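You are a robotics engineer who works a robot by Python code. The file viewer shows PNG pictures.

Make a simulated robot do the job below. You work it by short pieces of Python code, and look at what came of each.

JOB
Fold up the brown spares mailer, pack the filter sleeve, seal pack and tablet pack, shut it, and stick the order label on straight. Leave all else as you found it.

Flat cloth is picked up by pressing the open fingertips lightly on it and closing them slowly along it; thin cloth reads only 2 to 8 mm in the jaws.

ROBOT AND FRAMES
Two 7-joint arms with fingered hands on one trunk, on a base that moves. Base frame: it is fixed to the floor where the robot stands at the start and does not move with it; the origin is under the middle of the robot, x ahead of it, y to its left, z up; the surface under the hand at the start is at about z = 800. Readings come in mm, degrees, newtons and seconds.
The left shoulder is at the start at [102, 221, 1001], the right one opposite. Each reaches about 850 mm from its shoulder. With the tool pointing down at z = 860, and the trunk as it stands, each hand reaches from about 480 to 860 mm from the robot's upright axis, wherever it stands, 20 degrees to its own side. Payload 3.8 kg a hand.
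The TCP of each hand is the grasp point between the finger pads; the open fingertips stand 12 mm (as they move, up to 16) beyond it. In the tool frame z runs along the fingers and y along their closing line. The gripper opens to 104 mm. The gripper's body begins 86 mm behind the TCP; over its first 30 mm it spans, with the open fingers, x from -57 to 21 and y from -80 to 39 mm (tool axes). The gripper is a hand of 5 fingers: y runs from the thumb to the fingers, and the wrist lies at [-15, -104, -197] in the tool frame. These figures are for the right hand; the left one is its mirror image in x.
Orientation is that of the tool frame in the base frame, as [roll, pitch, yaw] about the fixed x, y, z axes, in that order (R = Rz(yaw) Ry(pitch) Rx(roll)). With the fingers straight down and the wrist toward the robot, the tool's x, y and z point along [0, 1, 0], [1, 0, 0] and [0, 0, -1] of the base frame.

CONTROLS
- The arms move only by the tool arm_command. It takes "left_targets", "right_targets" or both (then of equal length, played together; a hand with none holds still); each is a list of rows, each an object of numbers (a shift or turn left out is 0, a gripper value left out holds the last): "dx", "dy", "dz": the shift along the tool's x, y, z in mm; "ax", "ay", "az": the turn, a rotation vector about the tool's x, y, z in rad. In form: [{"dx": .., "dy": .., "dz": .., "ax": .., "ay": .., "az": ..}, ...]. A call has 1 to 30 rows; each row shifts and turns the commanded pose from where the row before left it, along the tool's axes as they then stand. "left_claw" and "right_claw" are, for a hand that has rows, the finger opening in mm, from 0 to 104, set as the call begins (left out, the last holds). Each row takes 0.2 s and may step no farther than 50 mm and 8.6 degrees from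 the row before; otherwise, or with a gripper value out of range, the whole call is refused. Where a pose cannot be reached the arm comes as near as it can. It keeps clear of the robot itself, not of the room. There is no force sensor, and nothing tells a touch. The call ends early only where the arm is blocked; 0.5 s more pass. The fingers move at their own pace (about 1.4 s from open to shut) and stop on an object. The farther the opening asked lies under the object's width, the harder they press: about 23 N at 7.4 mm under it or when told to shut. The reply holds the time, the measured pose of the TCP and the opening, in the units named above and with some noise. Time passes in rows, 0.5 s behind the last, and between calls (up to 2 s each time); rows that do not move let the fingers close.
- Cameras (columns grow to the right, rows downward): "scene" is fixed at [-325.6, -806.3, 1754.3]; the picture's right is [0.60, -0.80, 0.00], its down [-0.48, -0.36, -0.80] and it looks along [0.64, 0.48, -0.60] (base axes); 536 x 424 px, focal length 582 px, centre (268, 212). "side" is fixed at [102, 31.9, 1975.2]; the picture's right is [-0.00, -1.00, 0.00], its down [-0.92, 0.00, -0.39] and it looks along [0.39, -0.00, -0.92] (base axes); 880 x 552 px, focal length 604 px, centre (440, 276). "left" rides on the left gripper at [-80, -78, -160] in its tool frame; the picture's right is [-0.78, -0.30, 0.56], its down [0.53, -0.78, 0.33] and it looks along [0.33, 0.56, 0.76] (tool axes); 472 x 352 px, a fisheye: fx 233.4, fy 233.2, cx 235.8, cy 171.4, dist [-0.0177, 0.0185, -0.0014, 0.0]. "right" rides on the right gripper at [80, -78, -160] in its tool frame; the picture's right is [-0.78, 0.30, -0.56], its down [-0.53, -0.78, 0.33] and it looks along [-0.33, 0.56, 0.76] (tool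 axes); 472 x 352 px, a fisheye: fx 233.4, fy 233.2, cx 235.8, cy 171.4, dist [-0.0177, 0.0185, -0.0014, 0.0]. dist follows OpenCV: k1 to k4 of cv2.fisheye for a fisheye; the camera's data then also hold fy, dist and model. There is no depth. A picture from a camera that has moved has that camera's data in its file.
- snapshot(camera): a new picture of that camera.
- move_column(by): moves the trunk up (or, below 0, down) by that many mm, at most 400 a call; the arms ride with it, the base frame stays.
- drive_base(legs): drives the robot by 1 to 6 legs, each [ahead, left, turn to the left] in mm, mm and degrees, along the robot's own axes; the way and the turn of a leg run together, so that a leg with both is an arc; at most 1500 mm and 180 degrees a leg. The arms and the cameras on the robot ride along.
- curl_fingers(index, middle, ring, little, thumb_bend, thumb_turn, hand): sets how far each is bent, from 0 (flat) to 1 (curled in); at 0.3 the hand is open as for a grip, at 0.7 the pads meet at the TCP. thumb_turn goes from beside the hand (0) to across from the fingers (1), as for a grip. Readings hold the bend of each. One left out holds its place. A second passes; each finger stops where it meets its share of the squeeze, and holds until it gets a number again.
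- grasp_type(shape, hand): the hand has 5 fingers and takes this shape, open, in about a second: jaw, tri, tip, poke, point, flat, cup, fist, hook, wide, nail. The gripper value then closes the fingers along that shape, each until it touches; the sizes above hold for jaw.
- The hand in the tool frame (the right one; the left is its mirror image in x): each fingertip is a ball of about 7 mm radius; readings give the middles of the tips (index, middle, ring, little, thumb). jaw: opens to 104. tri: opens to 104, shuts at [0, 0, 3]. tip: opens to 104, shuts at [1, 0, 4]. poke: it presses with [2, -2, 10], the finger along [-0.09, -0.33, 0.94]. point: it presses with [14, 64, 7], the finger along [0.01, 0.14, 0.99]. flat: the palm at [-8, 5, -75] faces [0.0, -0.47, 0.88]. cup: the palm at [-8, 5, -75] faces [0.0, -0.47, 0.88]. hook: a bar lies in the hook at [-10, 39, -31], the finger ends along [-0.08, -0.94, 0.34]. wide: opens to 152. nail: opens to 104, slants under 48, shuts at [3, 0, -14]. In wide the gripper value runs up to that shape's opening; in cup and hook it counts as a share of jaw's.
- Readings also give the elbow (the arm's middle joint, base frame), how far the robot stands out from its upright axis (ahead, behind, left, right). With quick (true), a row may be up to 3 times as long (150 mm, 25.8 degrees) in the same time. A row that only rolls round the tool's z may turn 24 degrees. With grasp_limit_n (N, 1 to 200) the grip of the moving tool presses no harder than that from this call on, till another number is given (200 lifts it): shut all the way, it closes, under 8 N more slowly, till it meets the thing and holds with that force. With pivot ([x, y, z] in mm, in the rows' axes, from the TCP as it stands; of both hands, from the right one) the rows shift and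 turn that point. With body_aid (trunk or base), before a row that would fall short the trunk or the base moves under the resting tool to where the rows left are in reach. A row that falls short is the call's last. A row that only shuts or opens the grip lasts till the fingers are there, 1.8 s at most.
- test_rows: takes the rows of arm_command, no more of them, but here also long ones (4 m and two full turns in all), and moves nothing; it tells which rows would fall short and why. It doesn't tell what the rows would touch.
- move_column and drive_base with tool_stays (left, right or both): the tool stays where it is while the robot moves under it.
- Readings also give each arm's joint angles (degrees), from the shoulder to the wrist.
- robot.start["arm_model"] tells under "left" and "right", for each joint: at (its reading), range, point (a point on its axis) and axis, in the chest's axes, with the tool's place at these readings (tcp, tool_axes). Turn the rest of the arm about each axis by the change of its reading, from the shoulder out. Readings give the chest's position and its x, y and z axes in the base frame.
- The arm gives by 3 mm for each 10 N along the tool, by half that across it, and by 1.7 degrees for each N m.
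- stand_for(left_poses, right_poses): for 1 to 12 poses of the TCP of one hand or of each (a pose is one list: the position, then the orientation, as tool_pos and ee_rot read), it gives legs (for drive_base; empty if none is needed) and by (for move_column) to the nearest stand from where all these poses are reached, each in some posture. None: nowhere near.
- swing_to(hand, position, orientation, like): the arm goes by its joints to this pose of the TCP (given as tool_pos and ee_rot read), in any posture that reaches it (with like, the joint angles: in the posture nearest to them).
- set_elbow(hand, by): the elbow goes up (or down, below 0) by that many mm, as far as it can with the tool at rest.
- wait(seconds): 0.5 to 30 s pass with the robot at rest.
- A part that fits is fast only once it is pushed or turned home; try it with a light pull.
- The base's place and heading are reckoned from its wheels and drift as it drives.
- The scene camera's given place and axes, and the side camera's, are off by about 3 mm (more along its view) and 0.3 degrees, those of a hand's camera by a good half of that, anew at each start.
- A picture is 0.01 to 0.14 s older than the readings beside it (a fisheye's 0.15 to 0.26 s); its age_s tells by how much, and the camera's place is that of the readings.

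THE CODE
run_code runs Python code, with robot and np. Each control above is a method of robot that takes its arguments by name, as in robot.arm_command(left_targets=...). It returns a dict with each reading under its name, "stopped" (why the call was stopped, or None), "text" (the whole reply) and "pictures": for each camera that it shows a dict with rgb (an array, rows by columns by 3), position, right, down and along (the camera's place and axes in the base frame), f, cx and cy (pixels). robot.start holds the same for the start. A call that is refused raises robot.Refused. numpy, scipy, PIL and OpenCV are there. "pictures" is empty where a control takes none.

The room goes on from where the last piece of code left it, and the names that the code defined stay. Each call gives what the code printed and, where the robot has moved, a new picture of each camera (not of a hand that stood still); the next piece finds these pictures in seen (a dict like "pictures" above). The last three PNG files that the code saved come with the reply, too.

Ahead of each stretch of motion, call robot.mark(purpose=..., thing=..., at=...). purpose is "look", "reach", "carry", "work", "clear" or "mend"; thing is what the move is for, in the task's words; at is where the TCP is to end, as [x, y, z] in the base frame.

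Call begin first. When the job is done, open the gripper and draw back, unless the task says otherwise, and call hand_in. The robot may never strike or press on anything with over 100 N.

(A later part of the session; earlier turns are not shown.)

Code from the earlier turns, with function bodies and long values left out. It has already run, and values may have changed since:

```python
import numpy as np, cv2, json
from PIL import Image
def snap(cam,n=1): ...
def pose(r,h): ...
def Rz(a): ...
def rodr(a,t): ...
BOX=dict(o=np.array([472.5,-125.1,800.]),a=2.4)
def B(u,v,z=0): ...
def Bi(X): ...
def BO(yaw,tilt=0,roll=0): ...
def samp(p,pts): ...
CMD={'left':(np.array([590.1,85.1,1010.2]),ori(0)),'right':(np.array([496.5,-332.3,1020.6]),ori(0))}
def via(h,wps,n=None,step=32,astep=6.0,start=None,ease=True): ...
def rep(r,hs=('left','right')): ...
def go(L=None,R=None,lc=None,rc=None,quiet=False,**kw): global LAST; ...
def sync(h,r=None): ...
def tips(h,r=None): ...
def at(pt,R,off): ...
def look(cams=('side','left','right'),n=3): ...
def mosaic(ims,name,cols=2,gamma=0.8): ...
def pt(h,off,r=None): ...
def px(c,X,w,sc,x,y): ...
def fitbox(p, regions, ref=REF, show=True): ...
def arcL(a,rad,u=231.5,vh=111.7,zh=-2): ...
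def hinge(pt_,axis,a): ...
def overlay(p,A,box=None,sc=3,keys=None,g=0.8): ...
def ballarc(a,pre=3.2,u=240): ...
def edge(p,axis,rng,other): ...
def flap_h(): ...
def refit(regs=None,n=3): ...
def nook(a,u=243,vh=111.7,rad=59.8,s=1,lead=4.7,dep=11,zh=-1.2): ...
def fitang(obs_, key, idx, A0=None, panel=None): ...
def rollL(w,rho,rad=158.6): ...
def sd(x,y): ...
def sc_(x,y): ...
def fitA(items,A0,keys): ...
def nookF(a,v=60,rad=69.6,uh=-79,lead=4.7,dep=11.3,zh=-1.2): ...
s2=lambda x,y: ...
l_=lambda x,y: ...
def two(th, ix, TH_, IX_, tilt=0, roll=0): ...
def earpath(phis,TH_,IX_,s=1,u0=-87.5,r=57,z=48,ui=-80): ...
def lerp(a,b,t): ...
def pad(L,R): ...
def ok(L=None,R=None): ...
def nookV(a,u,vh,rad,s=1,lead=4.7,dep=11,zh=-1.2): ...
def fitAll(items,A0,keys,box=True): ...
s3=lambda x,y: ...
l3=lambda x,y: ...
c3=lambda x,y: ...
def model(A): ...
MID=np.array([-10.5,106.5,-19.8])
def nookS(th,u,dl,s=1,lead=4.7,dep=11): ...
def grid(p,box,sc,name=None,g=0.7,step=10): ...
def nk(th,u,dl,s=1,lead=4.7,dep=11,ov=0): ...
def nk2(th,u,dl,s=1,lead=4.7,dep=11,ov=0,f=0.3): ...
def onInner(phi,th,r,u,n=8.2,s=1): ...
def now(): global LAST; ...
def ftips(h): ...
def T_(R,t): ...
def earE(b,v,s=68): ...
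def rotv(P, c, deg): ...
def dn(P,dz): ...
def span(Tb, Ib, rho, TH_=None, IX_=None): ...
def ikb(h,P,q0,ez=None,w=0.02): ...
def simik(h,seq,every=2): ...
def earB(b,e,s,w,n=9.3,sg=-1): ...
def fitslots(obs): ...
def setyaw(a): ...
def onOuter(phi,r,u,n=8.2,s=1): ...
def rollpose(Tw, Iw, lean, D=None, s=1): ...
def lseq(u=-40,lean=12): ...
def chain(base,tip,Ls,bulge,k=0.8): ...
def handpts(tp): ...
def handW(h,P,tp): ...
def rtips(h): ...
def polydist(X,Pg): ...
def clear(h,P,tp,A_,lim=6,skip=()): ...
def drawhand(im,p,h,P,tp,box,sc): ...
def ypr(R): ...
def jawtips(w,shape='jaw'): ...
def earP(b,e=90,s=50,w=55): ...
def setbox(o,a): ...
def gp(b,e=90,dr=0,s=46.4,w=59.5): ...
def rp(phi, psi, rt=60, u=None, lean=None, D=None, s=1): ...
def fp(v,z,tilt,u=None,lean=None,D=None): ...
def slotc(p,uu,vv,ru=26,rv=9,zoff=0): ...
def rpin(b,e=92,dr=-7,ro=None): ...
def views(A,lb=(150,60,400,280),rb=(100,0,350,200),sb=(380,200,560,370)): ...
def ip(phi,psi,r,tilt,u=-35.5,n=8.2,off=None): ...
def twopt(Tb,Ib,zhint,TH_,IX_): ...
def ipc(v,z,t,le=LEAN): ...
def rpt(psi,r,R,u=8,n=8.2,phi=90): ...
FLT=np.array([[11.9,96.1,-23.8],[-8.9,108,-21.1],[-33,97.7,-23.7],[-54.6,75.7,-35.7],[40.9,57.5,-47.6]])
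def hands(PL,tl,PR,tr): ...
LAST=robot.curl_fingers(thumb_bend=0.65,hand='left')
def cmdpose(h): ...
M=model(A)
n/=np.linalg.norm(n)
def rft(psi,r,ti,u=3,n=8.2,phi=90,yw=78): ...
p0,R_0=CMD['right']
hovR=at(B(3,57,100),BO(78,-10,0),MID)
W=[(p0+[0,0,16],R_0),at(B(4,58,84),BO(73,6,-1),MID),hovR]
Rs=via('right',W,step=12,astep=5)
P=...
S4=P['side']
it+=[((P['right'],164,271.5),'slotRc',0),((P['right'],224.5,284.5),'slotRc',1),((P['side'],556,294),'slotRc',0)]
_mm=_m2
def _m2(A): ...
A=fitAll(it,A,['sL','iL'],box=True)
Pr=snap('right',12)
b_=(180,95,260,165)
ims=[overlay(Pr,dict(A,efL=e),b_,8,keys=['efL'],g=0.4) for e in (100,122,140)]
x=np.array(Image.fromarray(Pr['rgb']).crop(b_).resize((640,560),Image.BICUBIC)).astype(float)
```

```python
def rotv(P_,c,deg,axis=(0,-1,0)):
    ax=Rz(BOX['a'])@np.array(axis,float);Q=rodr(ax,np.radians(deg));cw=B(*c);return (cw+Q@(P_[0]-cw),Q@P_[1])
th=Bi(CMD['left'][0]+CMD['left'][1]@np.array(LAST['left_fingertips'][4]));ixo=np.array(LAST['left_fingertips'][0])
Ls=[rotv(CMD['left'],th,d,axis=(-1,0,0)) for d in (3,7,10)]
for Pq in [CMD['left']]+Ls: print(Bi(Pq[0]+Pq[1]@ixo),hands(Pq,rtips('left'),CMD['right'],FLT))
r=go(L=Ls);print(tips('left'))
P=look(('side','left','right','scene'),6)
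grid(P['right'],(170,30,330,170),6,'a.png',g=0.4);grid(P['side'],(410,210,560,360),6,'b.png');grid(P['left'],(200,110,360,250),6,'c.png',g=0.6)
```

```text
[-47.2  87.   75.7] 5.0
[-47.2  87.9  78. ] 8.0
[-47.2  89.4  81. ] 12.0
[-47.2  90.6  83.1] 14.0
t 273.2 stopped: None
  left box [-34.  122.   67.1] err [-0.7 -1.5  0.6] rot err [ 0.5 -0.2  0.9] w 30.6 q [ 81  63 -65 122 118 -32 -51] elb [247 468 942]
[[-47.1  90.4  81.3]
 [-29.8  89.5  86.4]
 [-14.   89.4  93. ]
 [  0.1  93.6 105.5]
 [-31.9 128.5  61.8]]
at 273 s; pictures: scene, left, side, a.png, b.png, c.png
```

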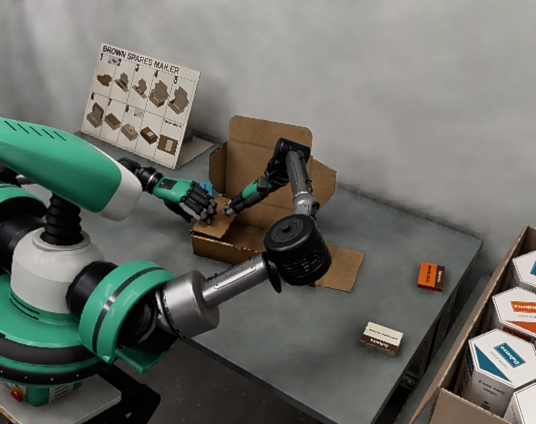

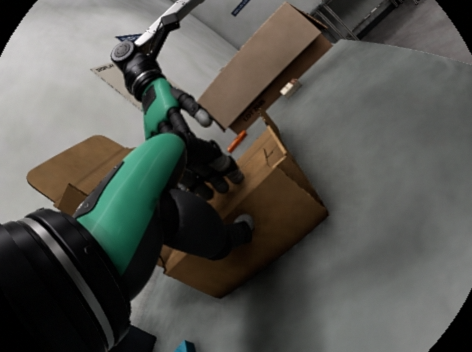

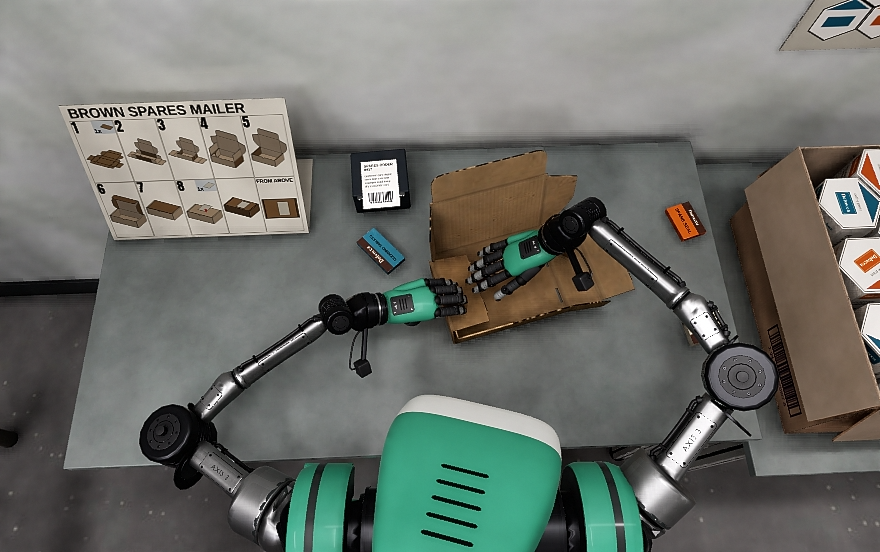

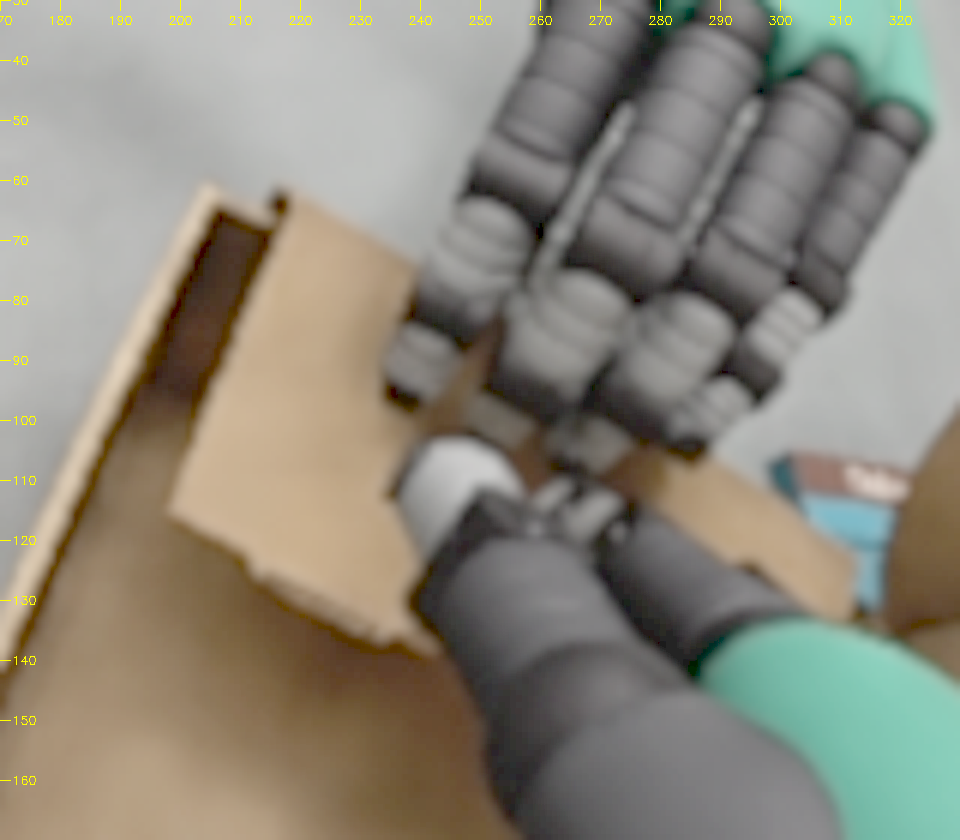

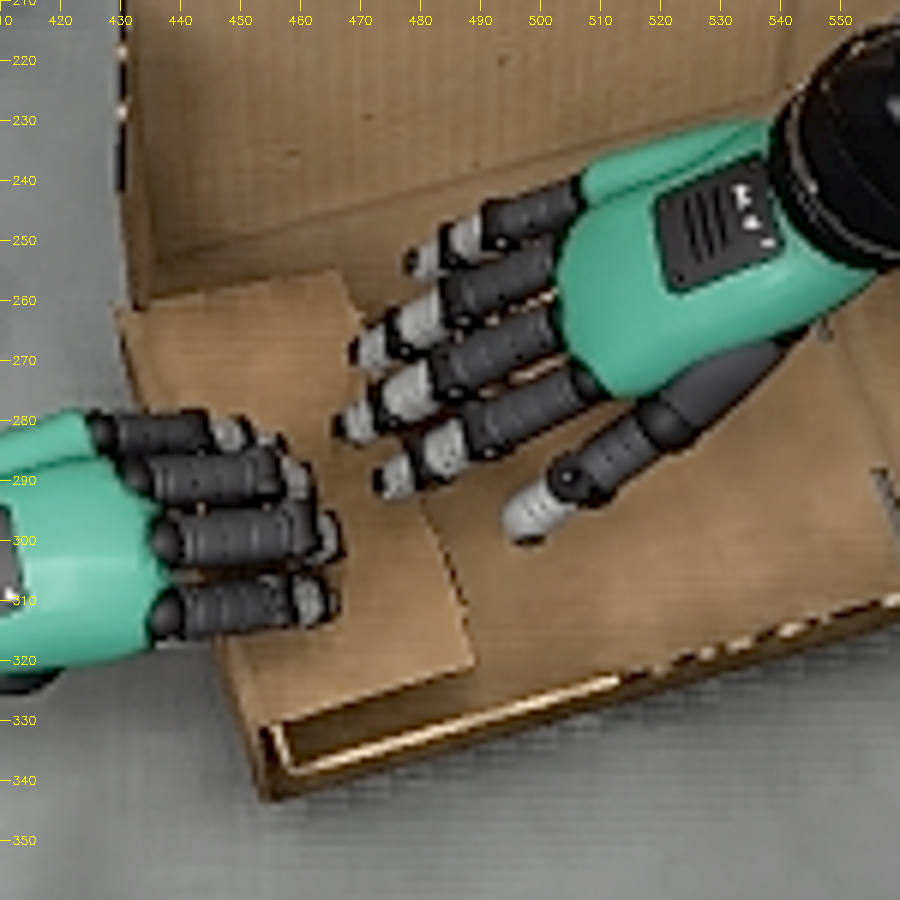

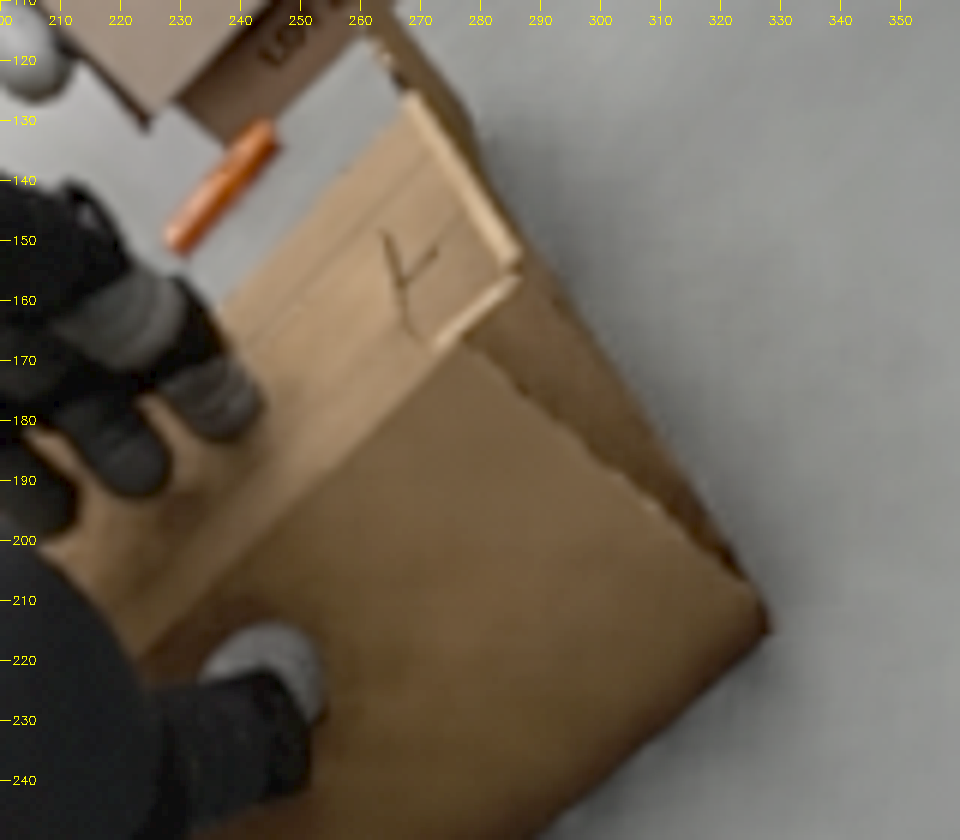

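```python
it=[((P['side'],455,343.4),'sL',0),((P['side'],453.7,331),'sL',1),((P['side'],466,254.8),'iL',2),((P['side'],488.8,320.5),'iL',1),((P['side'],458.5,338.3),'f',2),((P['side'],429.5,261.7),'sL',2),
((P['right'],216.5,61),'sL',1),((P['right'],198,116),'iL',1),((P['left'],328.5,215),'sL',0),((P['left'],286.5,154),'f',2),((P['side'],559.3,294.5),'slotRc',0)]
A=fitAll(it,A,['sL','iL','f'],box=True)
print(tips('left'),tips('right'))
# readings in free air show the right command estimate is off by about 1.5 mm: correct it
p_,R_=pose(LAST,'right');print(p_-CMD['right'][0]);CMD['right']=(0.5*(p_+CMD['right'][0]),CMD['right'][1])
W=[rft(186,55,-10,u=8,n=10),rft(196,55,-10,u=8),rft(205,55,-9,u=8)]
Rs=via('right',W,step=9)
for Pq in Rs: print(Bi(Pq[0]+Pq[1]@MID).round(0),hands(pose(LAST,'left'),rtips('left'),Pq,FLT),clear('right',Pq,FLT,A,8,skip=('iL',)))
robot.mark(purpose='work',thing='brown spares mailer (left inner wall)',at=Rs[-1][0].round(1).tolist())
r=go(R=Rs);rep(r,['left']);print(tips('left'),tips('right'))
P=look(('side','left','right'),4)
grid(P['right'],(170,30,330,170),6,'a.png',g=0.4);grid(P['side'],(410,210,580,360),6,'b.png');grid(P['left'],(200,110,360,250),6,'c.png',g=0.6)
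```

```text
{'o': array([561.5, -92.8, 800. ]), 'a': np.float64(16.798383156425153)} {'dL': 76, 'b': 80.8, 'l': -3, 'f': 78.6, 'efL': 90, 'efR': -8, 'ebL': 90, 'iL': 103.4, 'sL': 86.6, 'ebR': 49.0} res [-0.4  0.1 -0.4  2.1 -0.1 -0.7  0.6  0.1  0.4  0.5 -0.1 -1.9  0.1 -0.2 -0.6 -0.  -0.2  0.1 -0.5 -0.2 -0.3 -0.2]
[[-45.6  96.1  81.3]
 [-28.2  95.2  86.4]
 [-12.5  95.1  93. ]
 [  1.7  99.4 105.5]
 [-30.3 134.2  61.8]] [[-20.2  61.3 105.2]
 [  3.9  65.7  99.2]
 [ 24.6  54.5 104.3]
 [ 43.5  32.2 121.3]
 [-54.2  32.8 135.5]]
[ 1.7 -1.9 -0.5]
[ 5. 65. 95.] 18.0 []
[ 7. 63. 88.] 21.0 []
[ 8. 62. 79.] 25.0 []
[ 8. 62. 70.] 27.0 []
[ 8. 63. 64.] 28.0 []
[ 8. 64. 60.] 29.0 []
t 274.9 stopped: None
  right box [-24.6 -38.5  58.9] err [-0.2  1.5  1.5] rot err [0.3 0.1 0.5] w 0.2 q [-41 136  61  92 136 -67 -61] elb [ 310 -402 1105]
t 274.9 stopped: None
  left box [-32.3 128.   66.7] err [-0.7 -1.2  0.2] rot err [ 0.5 -0.2  0.9] w 24.8 q [ 81  63 -65 122 118 -32 -51] elb [248 470 939]
[[-44.7  99.6  78.8]
 [-28.1  95.5  86. ]
 [-12.4  95.4  92.6]
 [  1.7  99.6 105.1]
 [-30.5 133.8  62. ]] [[-16.8  60.6  68.2]
 [  7.1  66.6  63. ]
 [ 27.9  53.   67.2]
 [ 46.4  29.8  83.6]
 [-51.3  31.9  97.7]]
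at 275 s; pictures: scene, right, left, side, a.png, b.png, c.png
```

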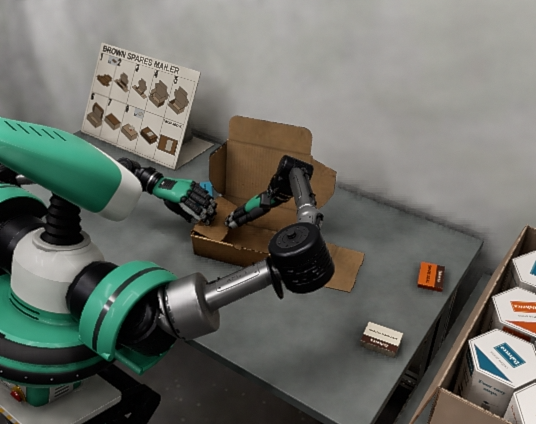

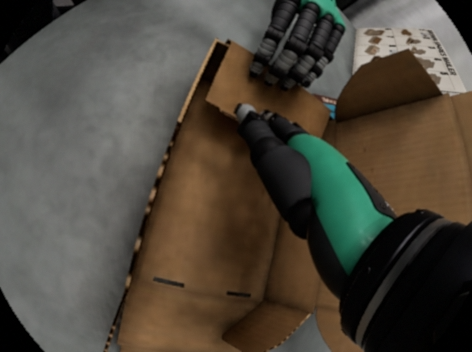

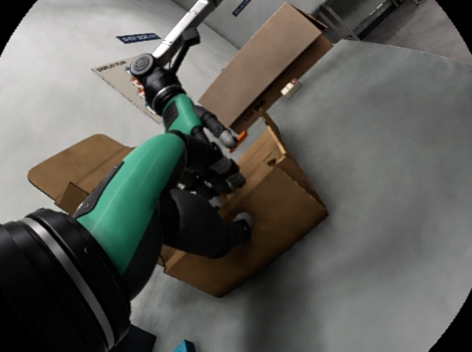

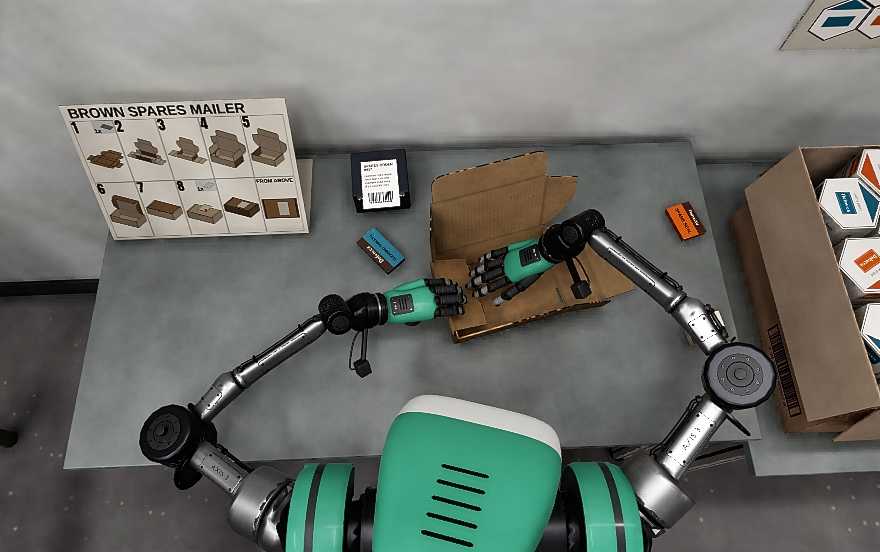

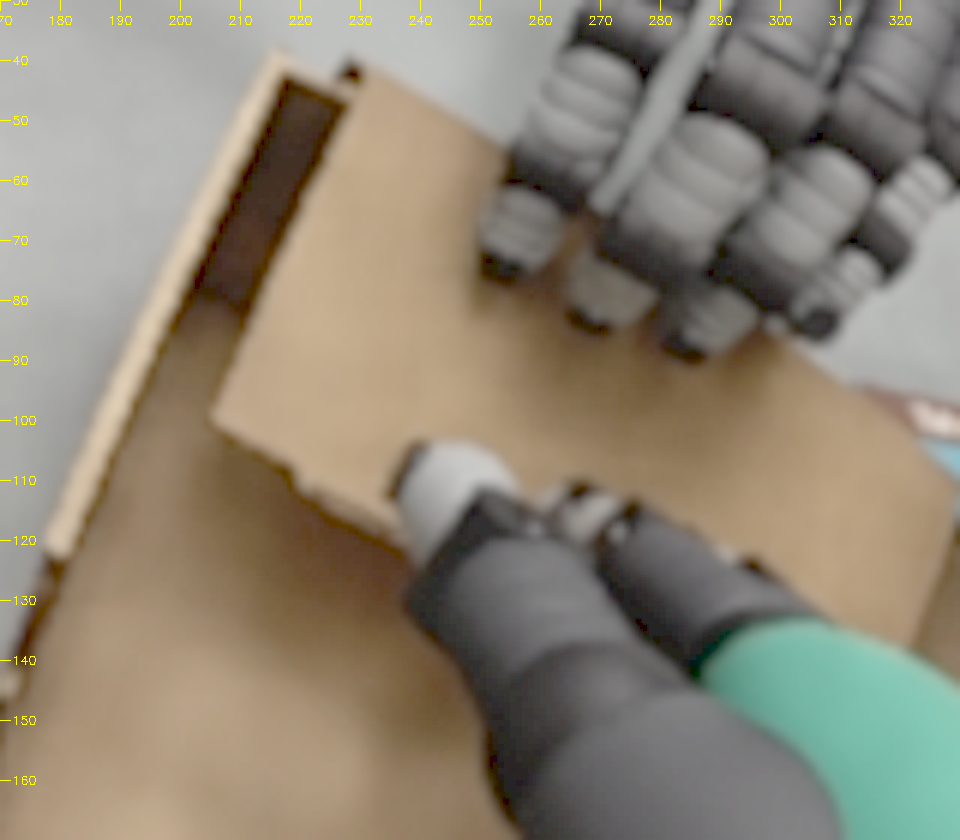

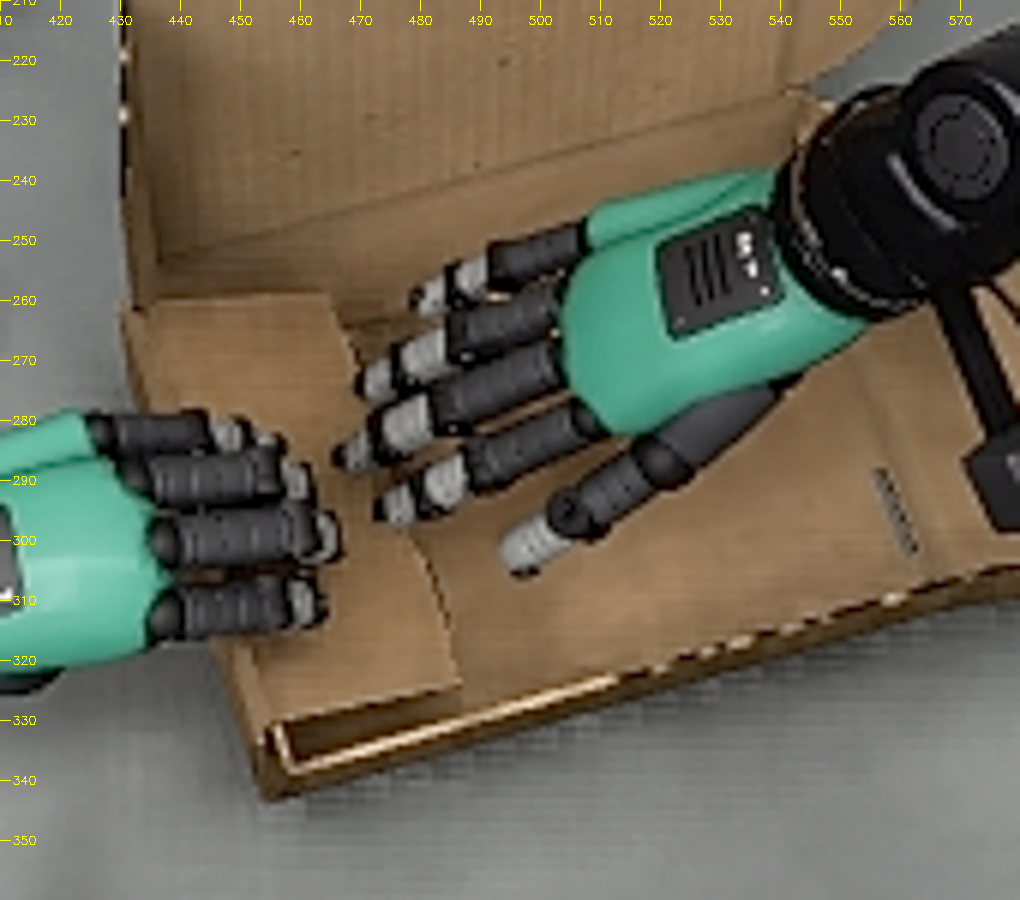

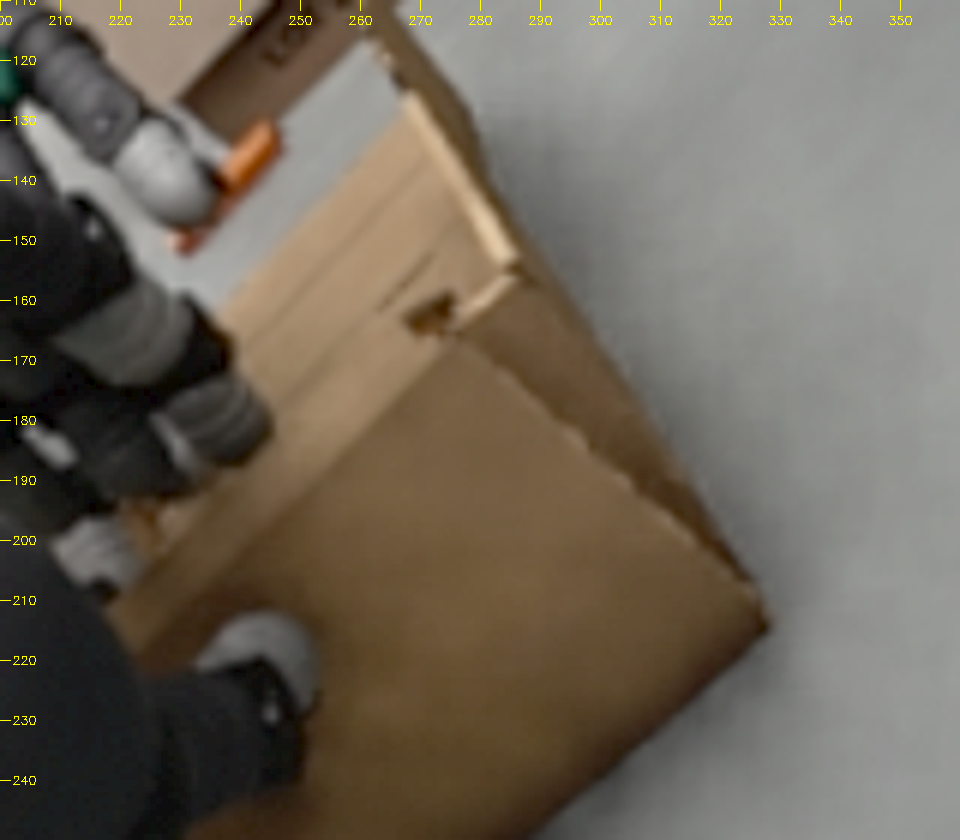

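```python
FLC=np.array([10,72,-38.7])   # middle of the flat middle finger, 40 mm from its tip (left hand)
def ltop(z,v=120,u=0,ti=24): return at(B(u,v,z),BO(-90,ti,0),FLC)
hovL=ltop(118,124)
p0,R_0=CMD['left']
W=[(p0+Rz(BOX['a'])@np.array([0,3,3.]),R_0),(p0+Rz(BOX['a'])@np.array([2,12,22.]),R_0),(hovL[0]+[0,0,22],hovL[1])]
print(Bi(hovL[0]),Bi(W[-1][0]))
Ls=via('left',W,step=14,astep=4)
for i,Pq in enumerate(Ls): print(i,Bi(Pq[0]).round(0),clear('left',Pq,jawtips(min(90,25+15*(i+1))),dict(A,iL=116),8),hands(Pq,jawtips(min(90,25+15*(i+1))),pose(LAST,'right'),FLT))
for t in np.linspace(0,1,5):
    tp=jawtips(90)*(1-t)+FLT*t;print(t,clear('left',W[-1],tp,dict(A,iL=116),8),hands(W[-1],tp,pose(LAST,'right'),FLT))
print(clear('left',ltop(86),FLT,dict(A,iL=116),10),hands(ltop(86),FLT,pose(LAST,'right'),FLT))
```

```text
[-10.  174.   53.4] [-10.  174.   75.4]
0 [-31. 134.  73.] [(3.7, 'iL', 'ixT'), (4.2, 'efL', 'ixT'), (7.0, 'iL', 'miT')] 39.0
1 [-30. 138.  86.] [] 43.0
2 [-28. 145.  88.] [] 45.0
3 [-24. 153.  88.] [] 46.0
4 [-19. 162.  85.] [] 50.0
5 [-14. 169.  80.] [] 50.0
6 [-10. 174.  75.] [] 51.0
0.0 [] 51.0
0.25 [(7.8, 'dL', 'li2'), (7.8, 'dL', 'liT')] 49.0
0.5 [(3.7, 'dL', 'liT'), (4.3, 'dL', 'li2')] 47.0
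0.75 [(-1.2, 'dL', 'liT'), (1.7, 'dL', 'li2')] 45.0
1.0 [(-5.8, 'dL', 'liT'), (0.3, 'dL', 'li2')] 45.0
[(1.4, 'iL', 'mi2'), (2.1, 'iL', 'liT'), (3.1, 'ebL', 'liT'), (5.7, 'sL', 'mi2'), (5.8, 'iL', 'mi1'), (6.4, 'iL', 'miT'), (6.7, 'sL', 'mi1'), (8.7, 'iL', 'ixT'), (9.1, 'sL', 'liT'), (9.5, 'iL', 'ri2'), (9.8, 'iL', 'riT')] 11.0
at 275 s; pictures: none, as the robot has not moved
```

```python
def ltop(z,v=120,u=-12,ti=24): return at(B(u,v,z),BO(-90,ti,0),FLC)
hovL=ltop(122,128)
W=[(p0+Rz(BOX['a'])@np.array([0,5,2.]),R_0),(p0+Rz(BOX['a'])@np.array([2,22,8.]),R_0),hovL]
Ls=via('left',W,step=14,astep=4)
bad=False
for i,Pq in enumerate(Ls): print(i,Bi(Pq[0]).round(0),clear('left',Pq,jawtips(min(95,25+15*(i+1))),dict(A,iL=116),6))
for t in np.linspace(0,1,5):
    tp=jawtips(95)*(1-t)+FLT*t;c=clear('left',hovL,tp,dict(A,iL=116),6);print(t,c);bad|=any(x[0]<1 for x in c)
if not bad and ok(L=Ls):
    robot.mark(purpose='reach',thing='brown spares mailer (top of left wall)',at=hovL[0].round(1).tolist())
    r=go(L=Ls,lc=95)
    LAST=robot.grasp_type(shape='flat',hand='left');rep(LAST);print(tips('left'),tips('right'))
    P=look(('side','left','right'),4)
    grid(P['right'],(170,20,340,170),6,'a.png',g=0.5);grid(P['side'],(410,210,580,360),6,'b.png');grid(P['left'],(170,90,360,280),5,'c.png',g=0.6)
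```

```text
0 [-31. 137.  70.] [(-0.9, 'iL', 'ixT'), (-0.2, 'efL', 'ixT'), (2.5, 'iL', 'miT')]
1 [-30. 147.  74.] [(4.7, 'efL', 'ixT'), (5.4, 'iL', 'ixT')]
2 [-28. 157.  74.] []
3 [-25. 166.  72.] []
4 [-23. 173.  68.] []
5 [-22. 176.  63.] [(-0.4, 'iL', 'miT'), (0.3, 'iL', 'ixT'), (2.9, 'sL', 'miT'), (3.2, 'sL', 'ixT'), (3.8, 'efL', 'ixT'), (3.8, 'iL', 'riT')]
6 [-22. 178.  57.] [(-4.4, 'sL', 'miT'), (-3.6, 'sL', 'ixT'), (-3.2, 'iL', 'miT'), (-2.8, 'iL', 'ixT'), (-1.4, 'iL', 'riT'), (-0.4, 'sL', 'riT'), (0.1, 'efL', 'ixT'), (3.7, 'efL', 'miT')]
0.0 [(-4.4, 'sL', 'miT'), (-3.6, 'sL', 'ixT'), (-3.2, 'iL', 'miT'), (-2.8, 'iL', 'ixT'), (-1.4, 'iL', 'riT'), (-0.4, 'sL', 'riT'), (0.1, 'efL', 'ixT'), (3.7, 'efL', 'miT')]
0.25 [(2.7, 'iL', 'ixT'), (3.6, 'iL', 'miT'), (5.3, 'iL', 'riT'), (5.9, 'efL', 'ixT')]
0.5 []
0.75 []
1.0 []
at 275 s; pictures: none, as the robot has not moved
```

```python
def ltop(z,v=120,u=-14,ti=24): return at(B(u,v,z),BO(-90,ti,0),FLC)
hovL=ltop(139,124)
W=[(p0+Rz(BOX['a'])@np.array([0,3,5.]),R_0),(p0+Rz(BOX['a'])@np.array([2,16,18.]),R_0),hovL]
Ls=via('left',W,step=14,astep=4)
bad=False
for i,Pq in enumerate(Ls):
    c=clear('left',Pq,jawtips(min(90,25+15*(i+1))),dict(A,iL=116),6);print(i,Bi(Pq[0]).round(0),c);bad|=any(x[0]<1 for x in c)
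for t in np.linspace(0,1,5):
    tp=jawtips(90)*(1-t)+FLT*t;c=clear('left',hovL,tp,dict(A,iL=116),6);print(t,c);bad|=any(x[0]<1 for x in c)
if not bad and ok(L=Ls):
    robot.mark(purpose='reach',thing='brown spares mailer (top of left wall)',at=hovL[0].round(1).tolist())
    r=go(L=Ls,lc=90)
    LAST=robot.grasp_type(shape='flat',hand='left');rep(LAST);print(tips('left'),tips('right'))
    P=look(('side','left','right'),4)
    grid(P['right'],(170,20,340,170),6,'a.png',g=0.5);grid(P['side'],(410,210,580,360),6,'b.png');grid(P['left'],(170,90,360,280),5,'c.png',g=0.6)
```

```text
0 [-31. 133.  74.] [(4.0, 'iL', 'ixT'), (4.7, 'efL', 'ixT')]
1 [-30. 141.  83.] []
2 [-28. 150.  84.] []
3 [-27. 159.  84.] []
4 [-26. 166.  81.] []
5 [-25. 171.  78.] []
6 [-24. 174.  74.] []
0.0 []
0.25 []
0.5 []
0.75 []
1.0 []
t 277.5 stopped: None
  left box [-25.6 173.3  75.7] err [-1.4 -1.2  1.3] rot err [ 0.3 -0.3  0.9] w 89.6 q [ 90  68 -68 124 112 -41 -29] elb [232 484 969]
t 278.4 stopped: None
  left box [-25.6 173.1  75.5] err [-1.3 -1.3  1.1] rot err [ 0.3 -0.3  0.9] w 95.8 q [ 90  68 -68 124 112 -41 -29] elb [232 484 969]
  right box [-24.7 -38.5  58.6] err [-0.3  1.5  1.2] rot err [0.4 0.1 0.4] w 0.2 q [-42 136  61  92 136 -67 -61] elb [ 309 -404 1103]
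[[-37.   95.9 135.6]
 [-15.   87.1 129.5]
 [  7.3  95.3 128.6]
 [ 28.8 121.  135.1]
 [-72.  142.9 138. ]] [[-16.7  60.6  68.1]
 [  7.2  65.5  61.7]
 [ 28.   52.9  67.1]
 [ 46.4  29.7  83.5]
 [-51.3  32.   97.5]]
at 278 s; pictures: scene, left, side, a.png, b.png, c.png
```

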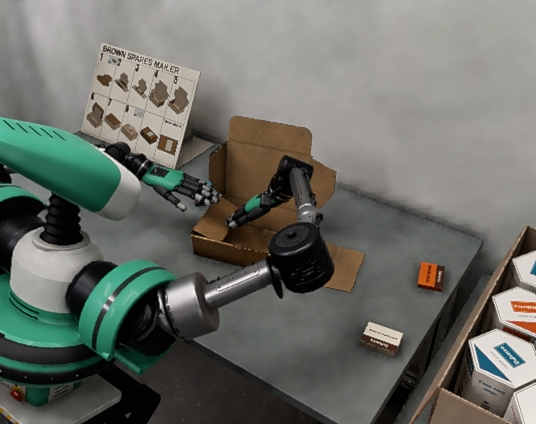

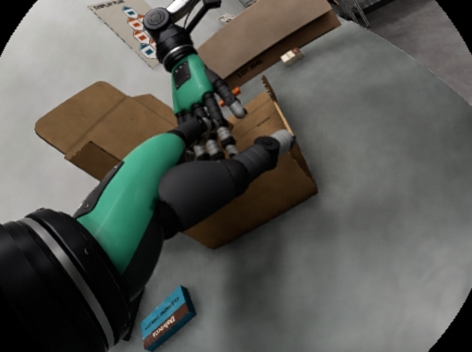

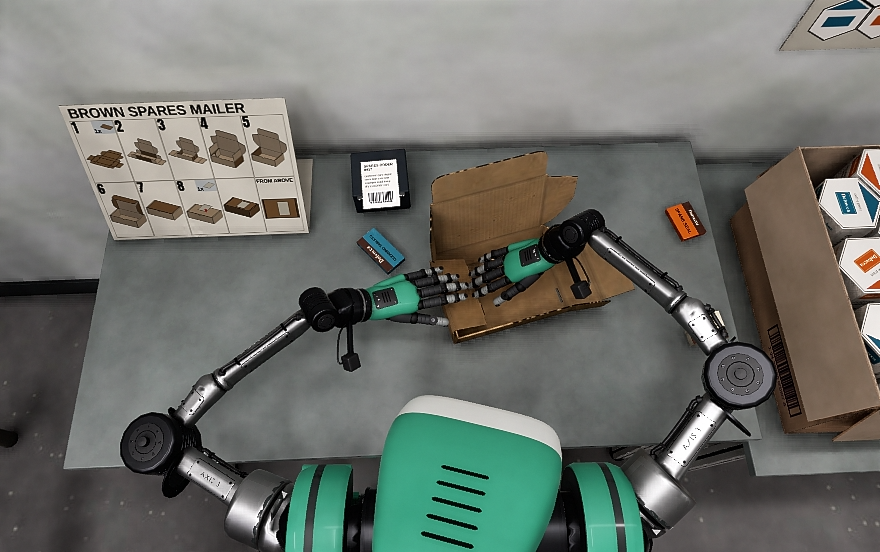

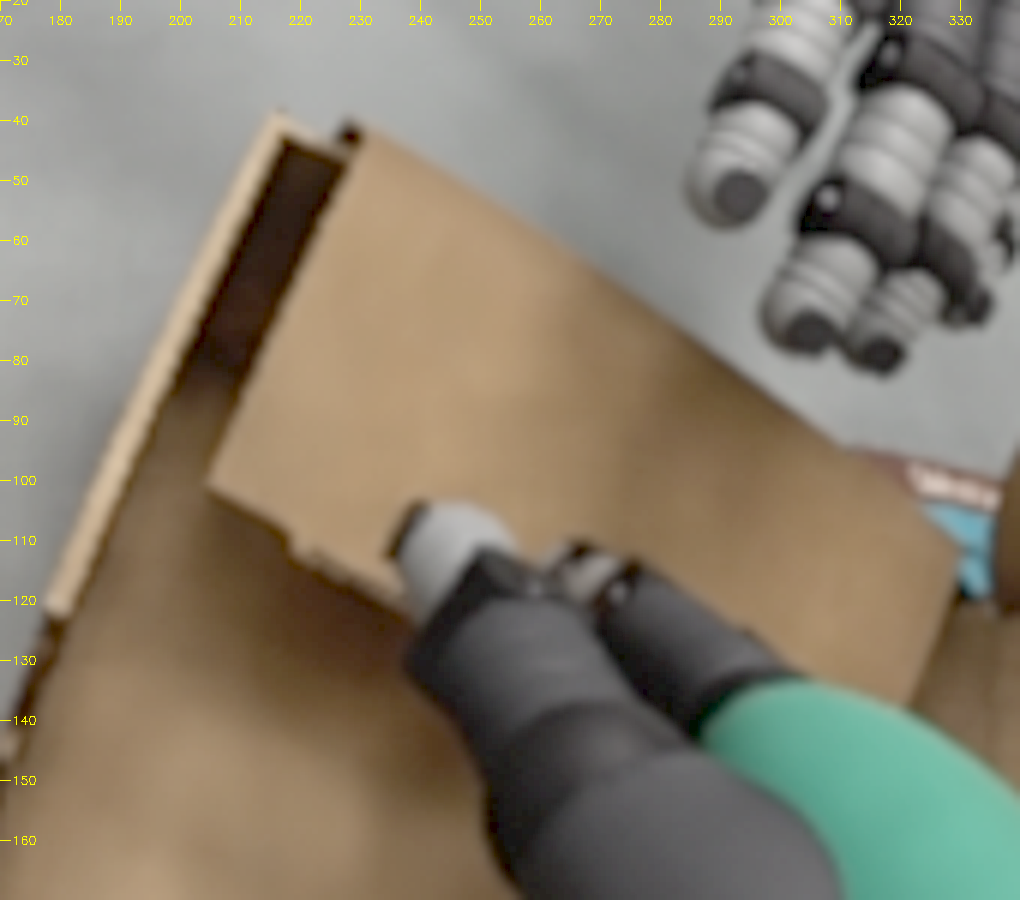

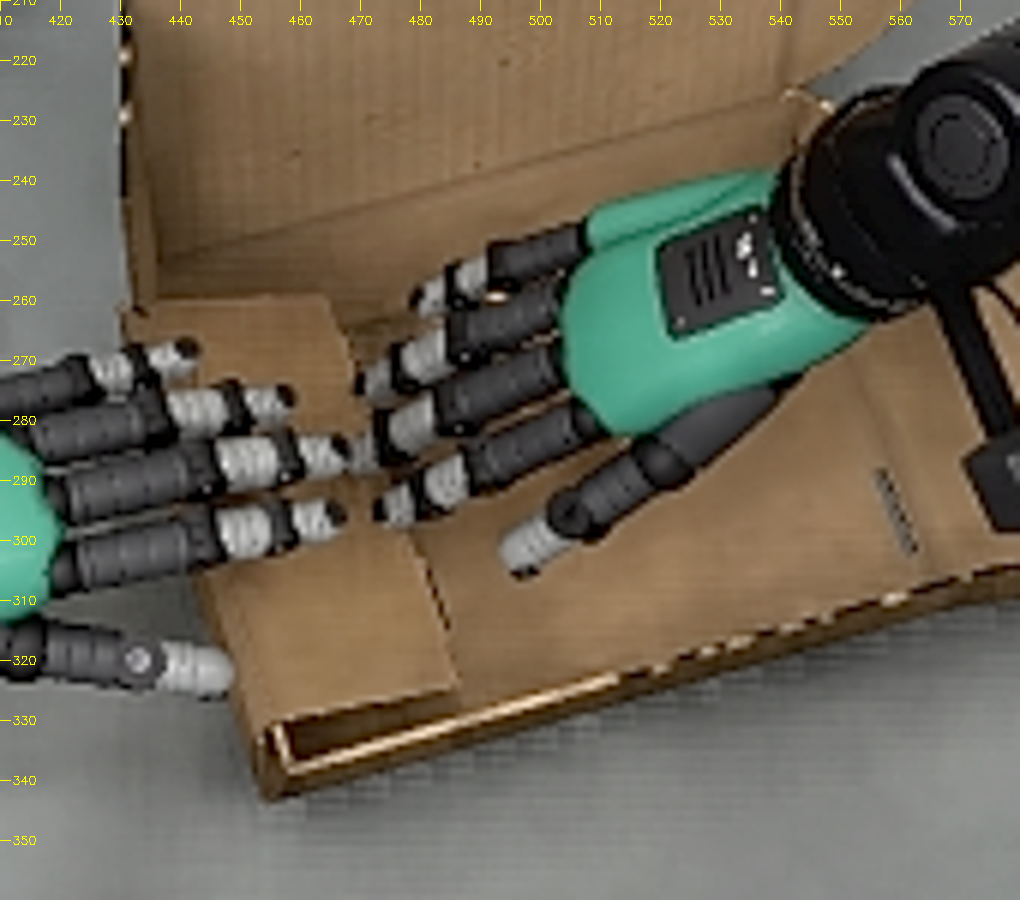

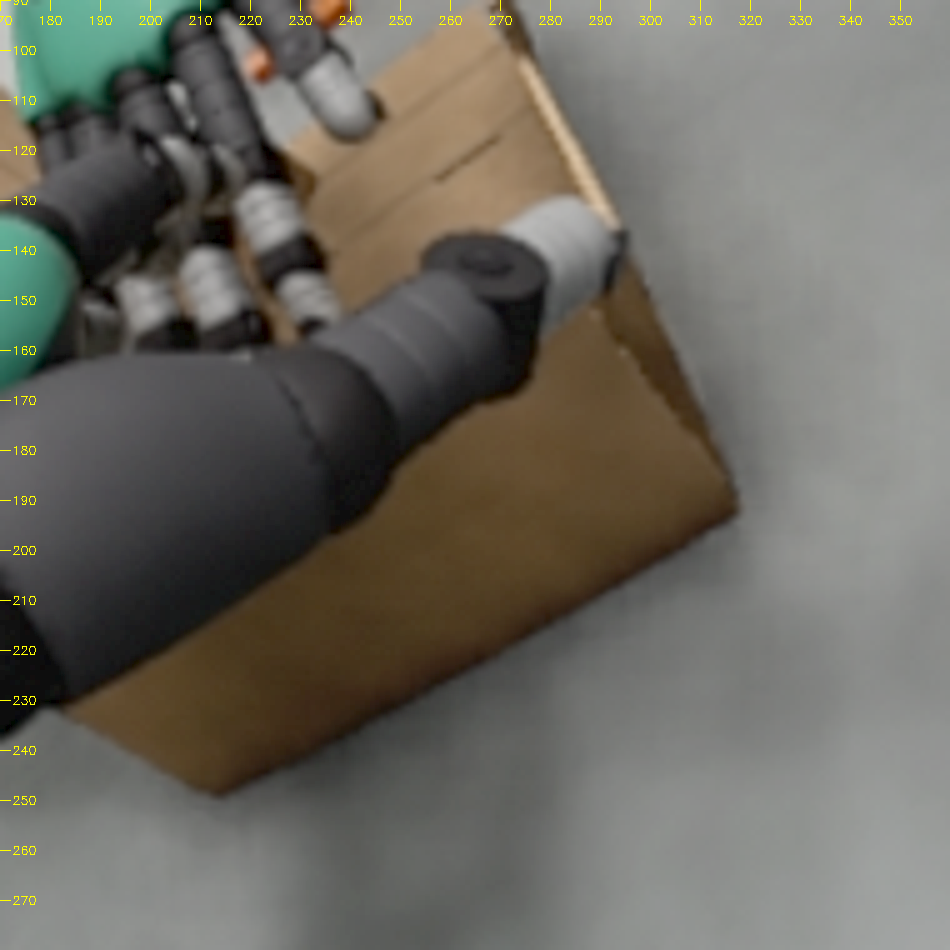

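```python
sync('left')
W=[ltop(100,128),ltop(88,128),ltop(78,124)]
Ls=via('left',W,step=13)
robot.mark(purpose='work',thing='brown spares mailer (top of left wall)',at=Ls[-1][0].round(1).tolist())
r=go(L=Ls);rep(r,['right']);print(pt('left',FLC),tips('left'),tips('right'),r['left_bend'])
P=look(('side','left','right'),4)
grid(P['right'],(170,20,340,170),6,'a.png',g=0.5);grid(P['side'],(410,210,580,360),6,'b.png');grid(P['left'],(170,90,360,280),5,'c.png',g=0.6)
```

```text
t 280.1 stopped: None
  left box [-22.3 174.3  17.4] err [1.5 0.8 4. ] rot err [-0.8 -1.   0.3] w 0.0 q [ 82  68 -70 122 112 -35 -38] elb [227 482 952]
t 280.1 stopped: None
  right box [-25.  -38.7  58.5] err [-0.5  1.2  1.1] rot err [ 0.2 -0.1  0.4] w 0.2 q [-42 136  61  92 136 -67 -61] elb [ 309 -404 1103]
[-12.8 125.5  83. ] [[-34.4  97.   80.3]
 [-11.2  86.8  80.1]
 [ 10.4  94.8  80.4]
 [ 32.1 120.8  84.9]
 [-63.6 142.3  83. ]] [[-17.   60.4  67.6]
 [  6.2  62.7  60.2]
 [ 27.7  52.7  66.7]
 [ 46.1  29.6  83.3]
 [-51.7  31.9  97. ]] [0.0, 0.01, 0.0, 0.0, 0.7, 0.0]
at 280 s; pictures: scene, left, side, a.png, b.png, c.png
```

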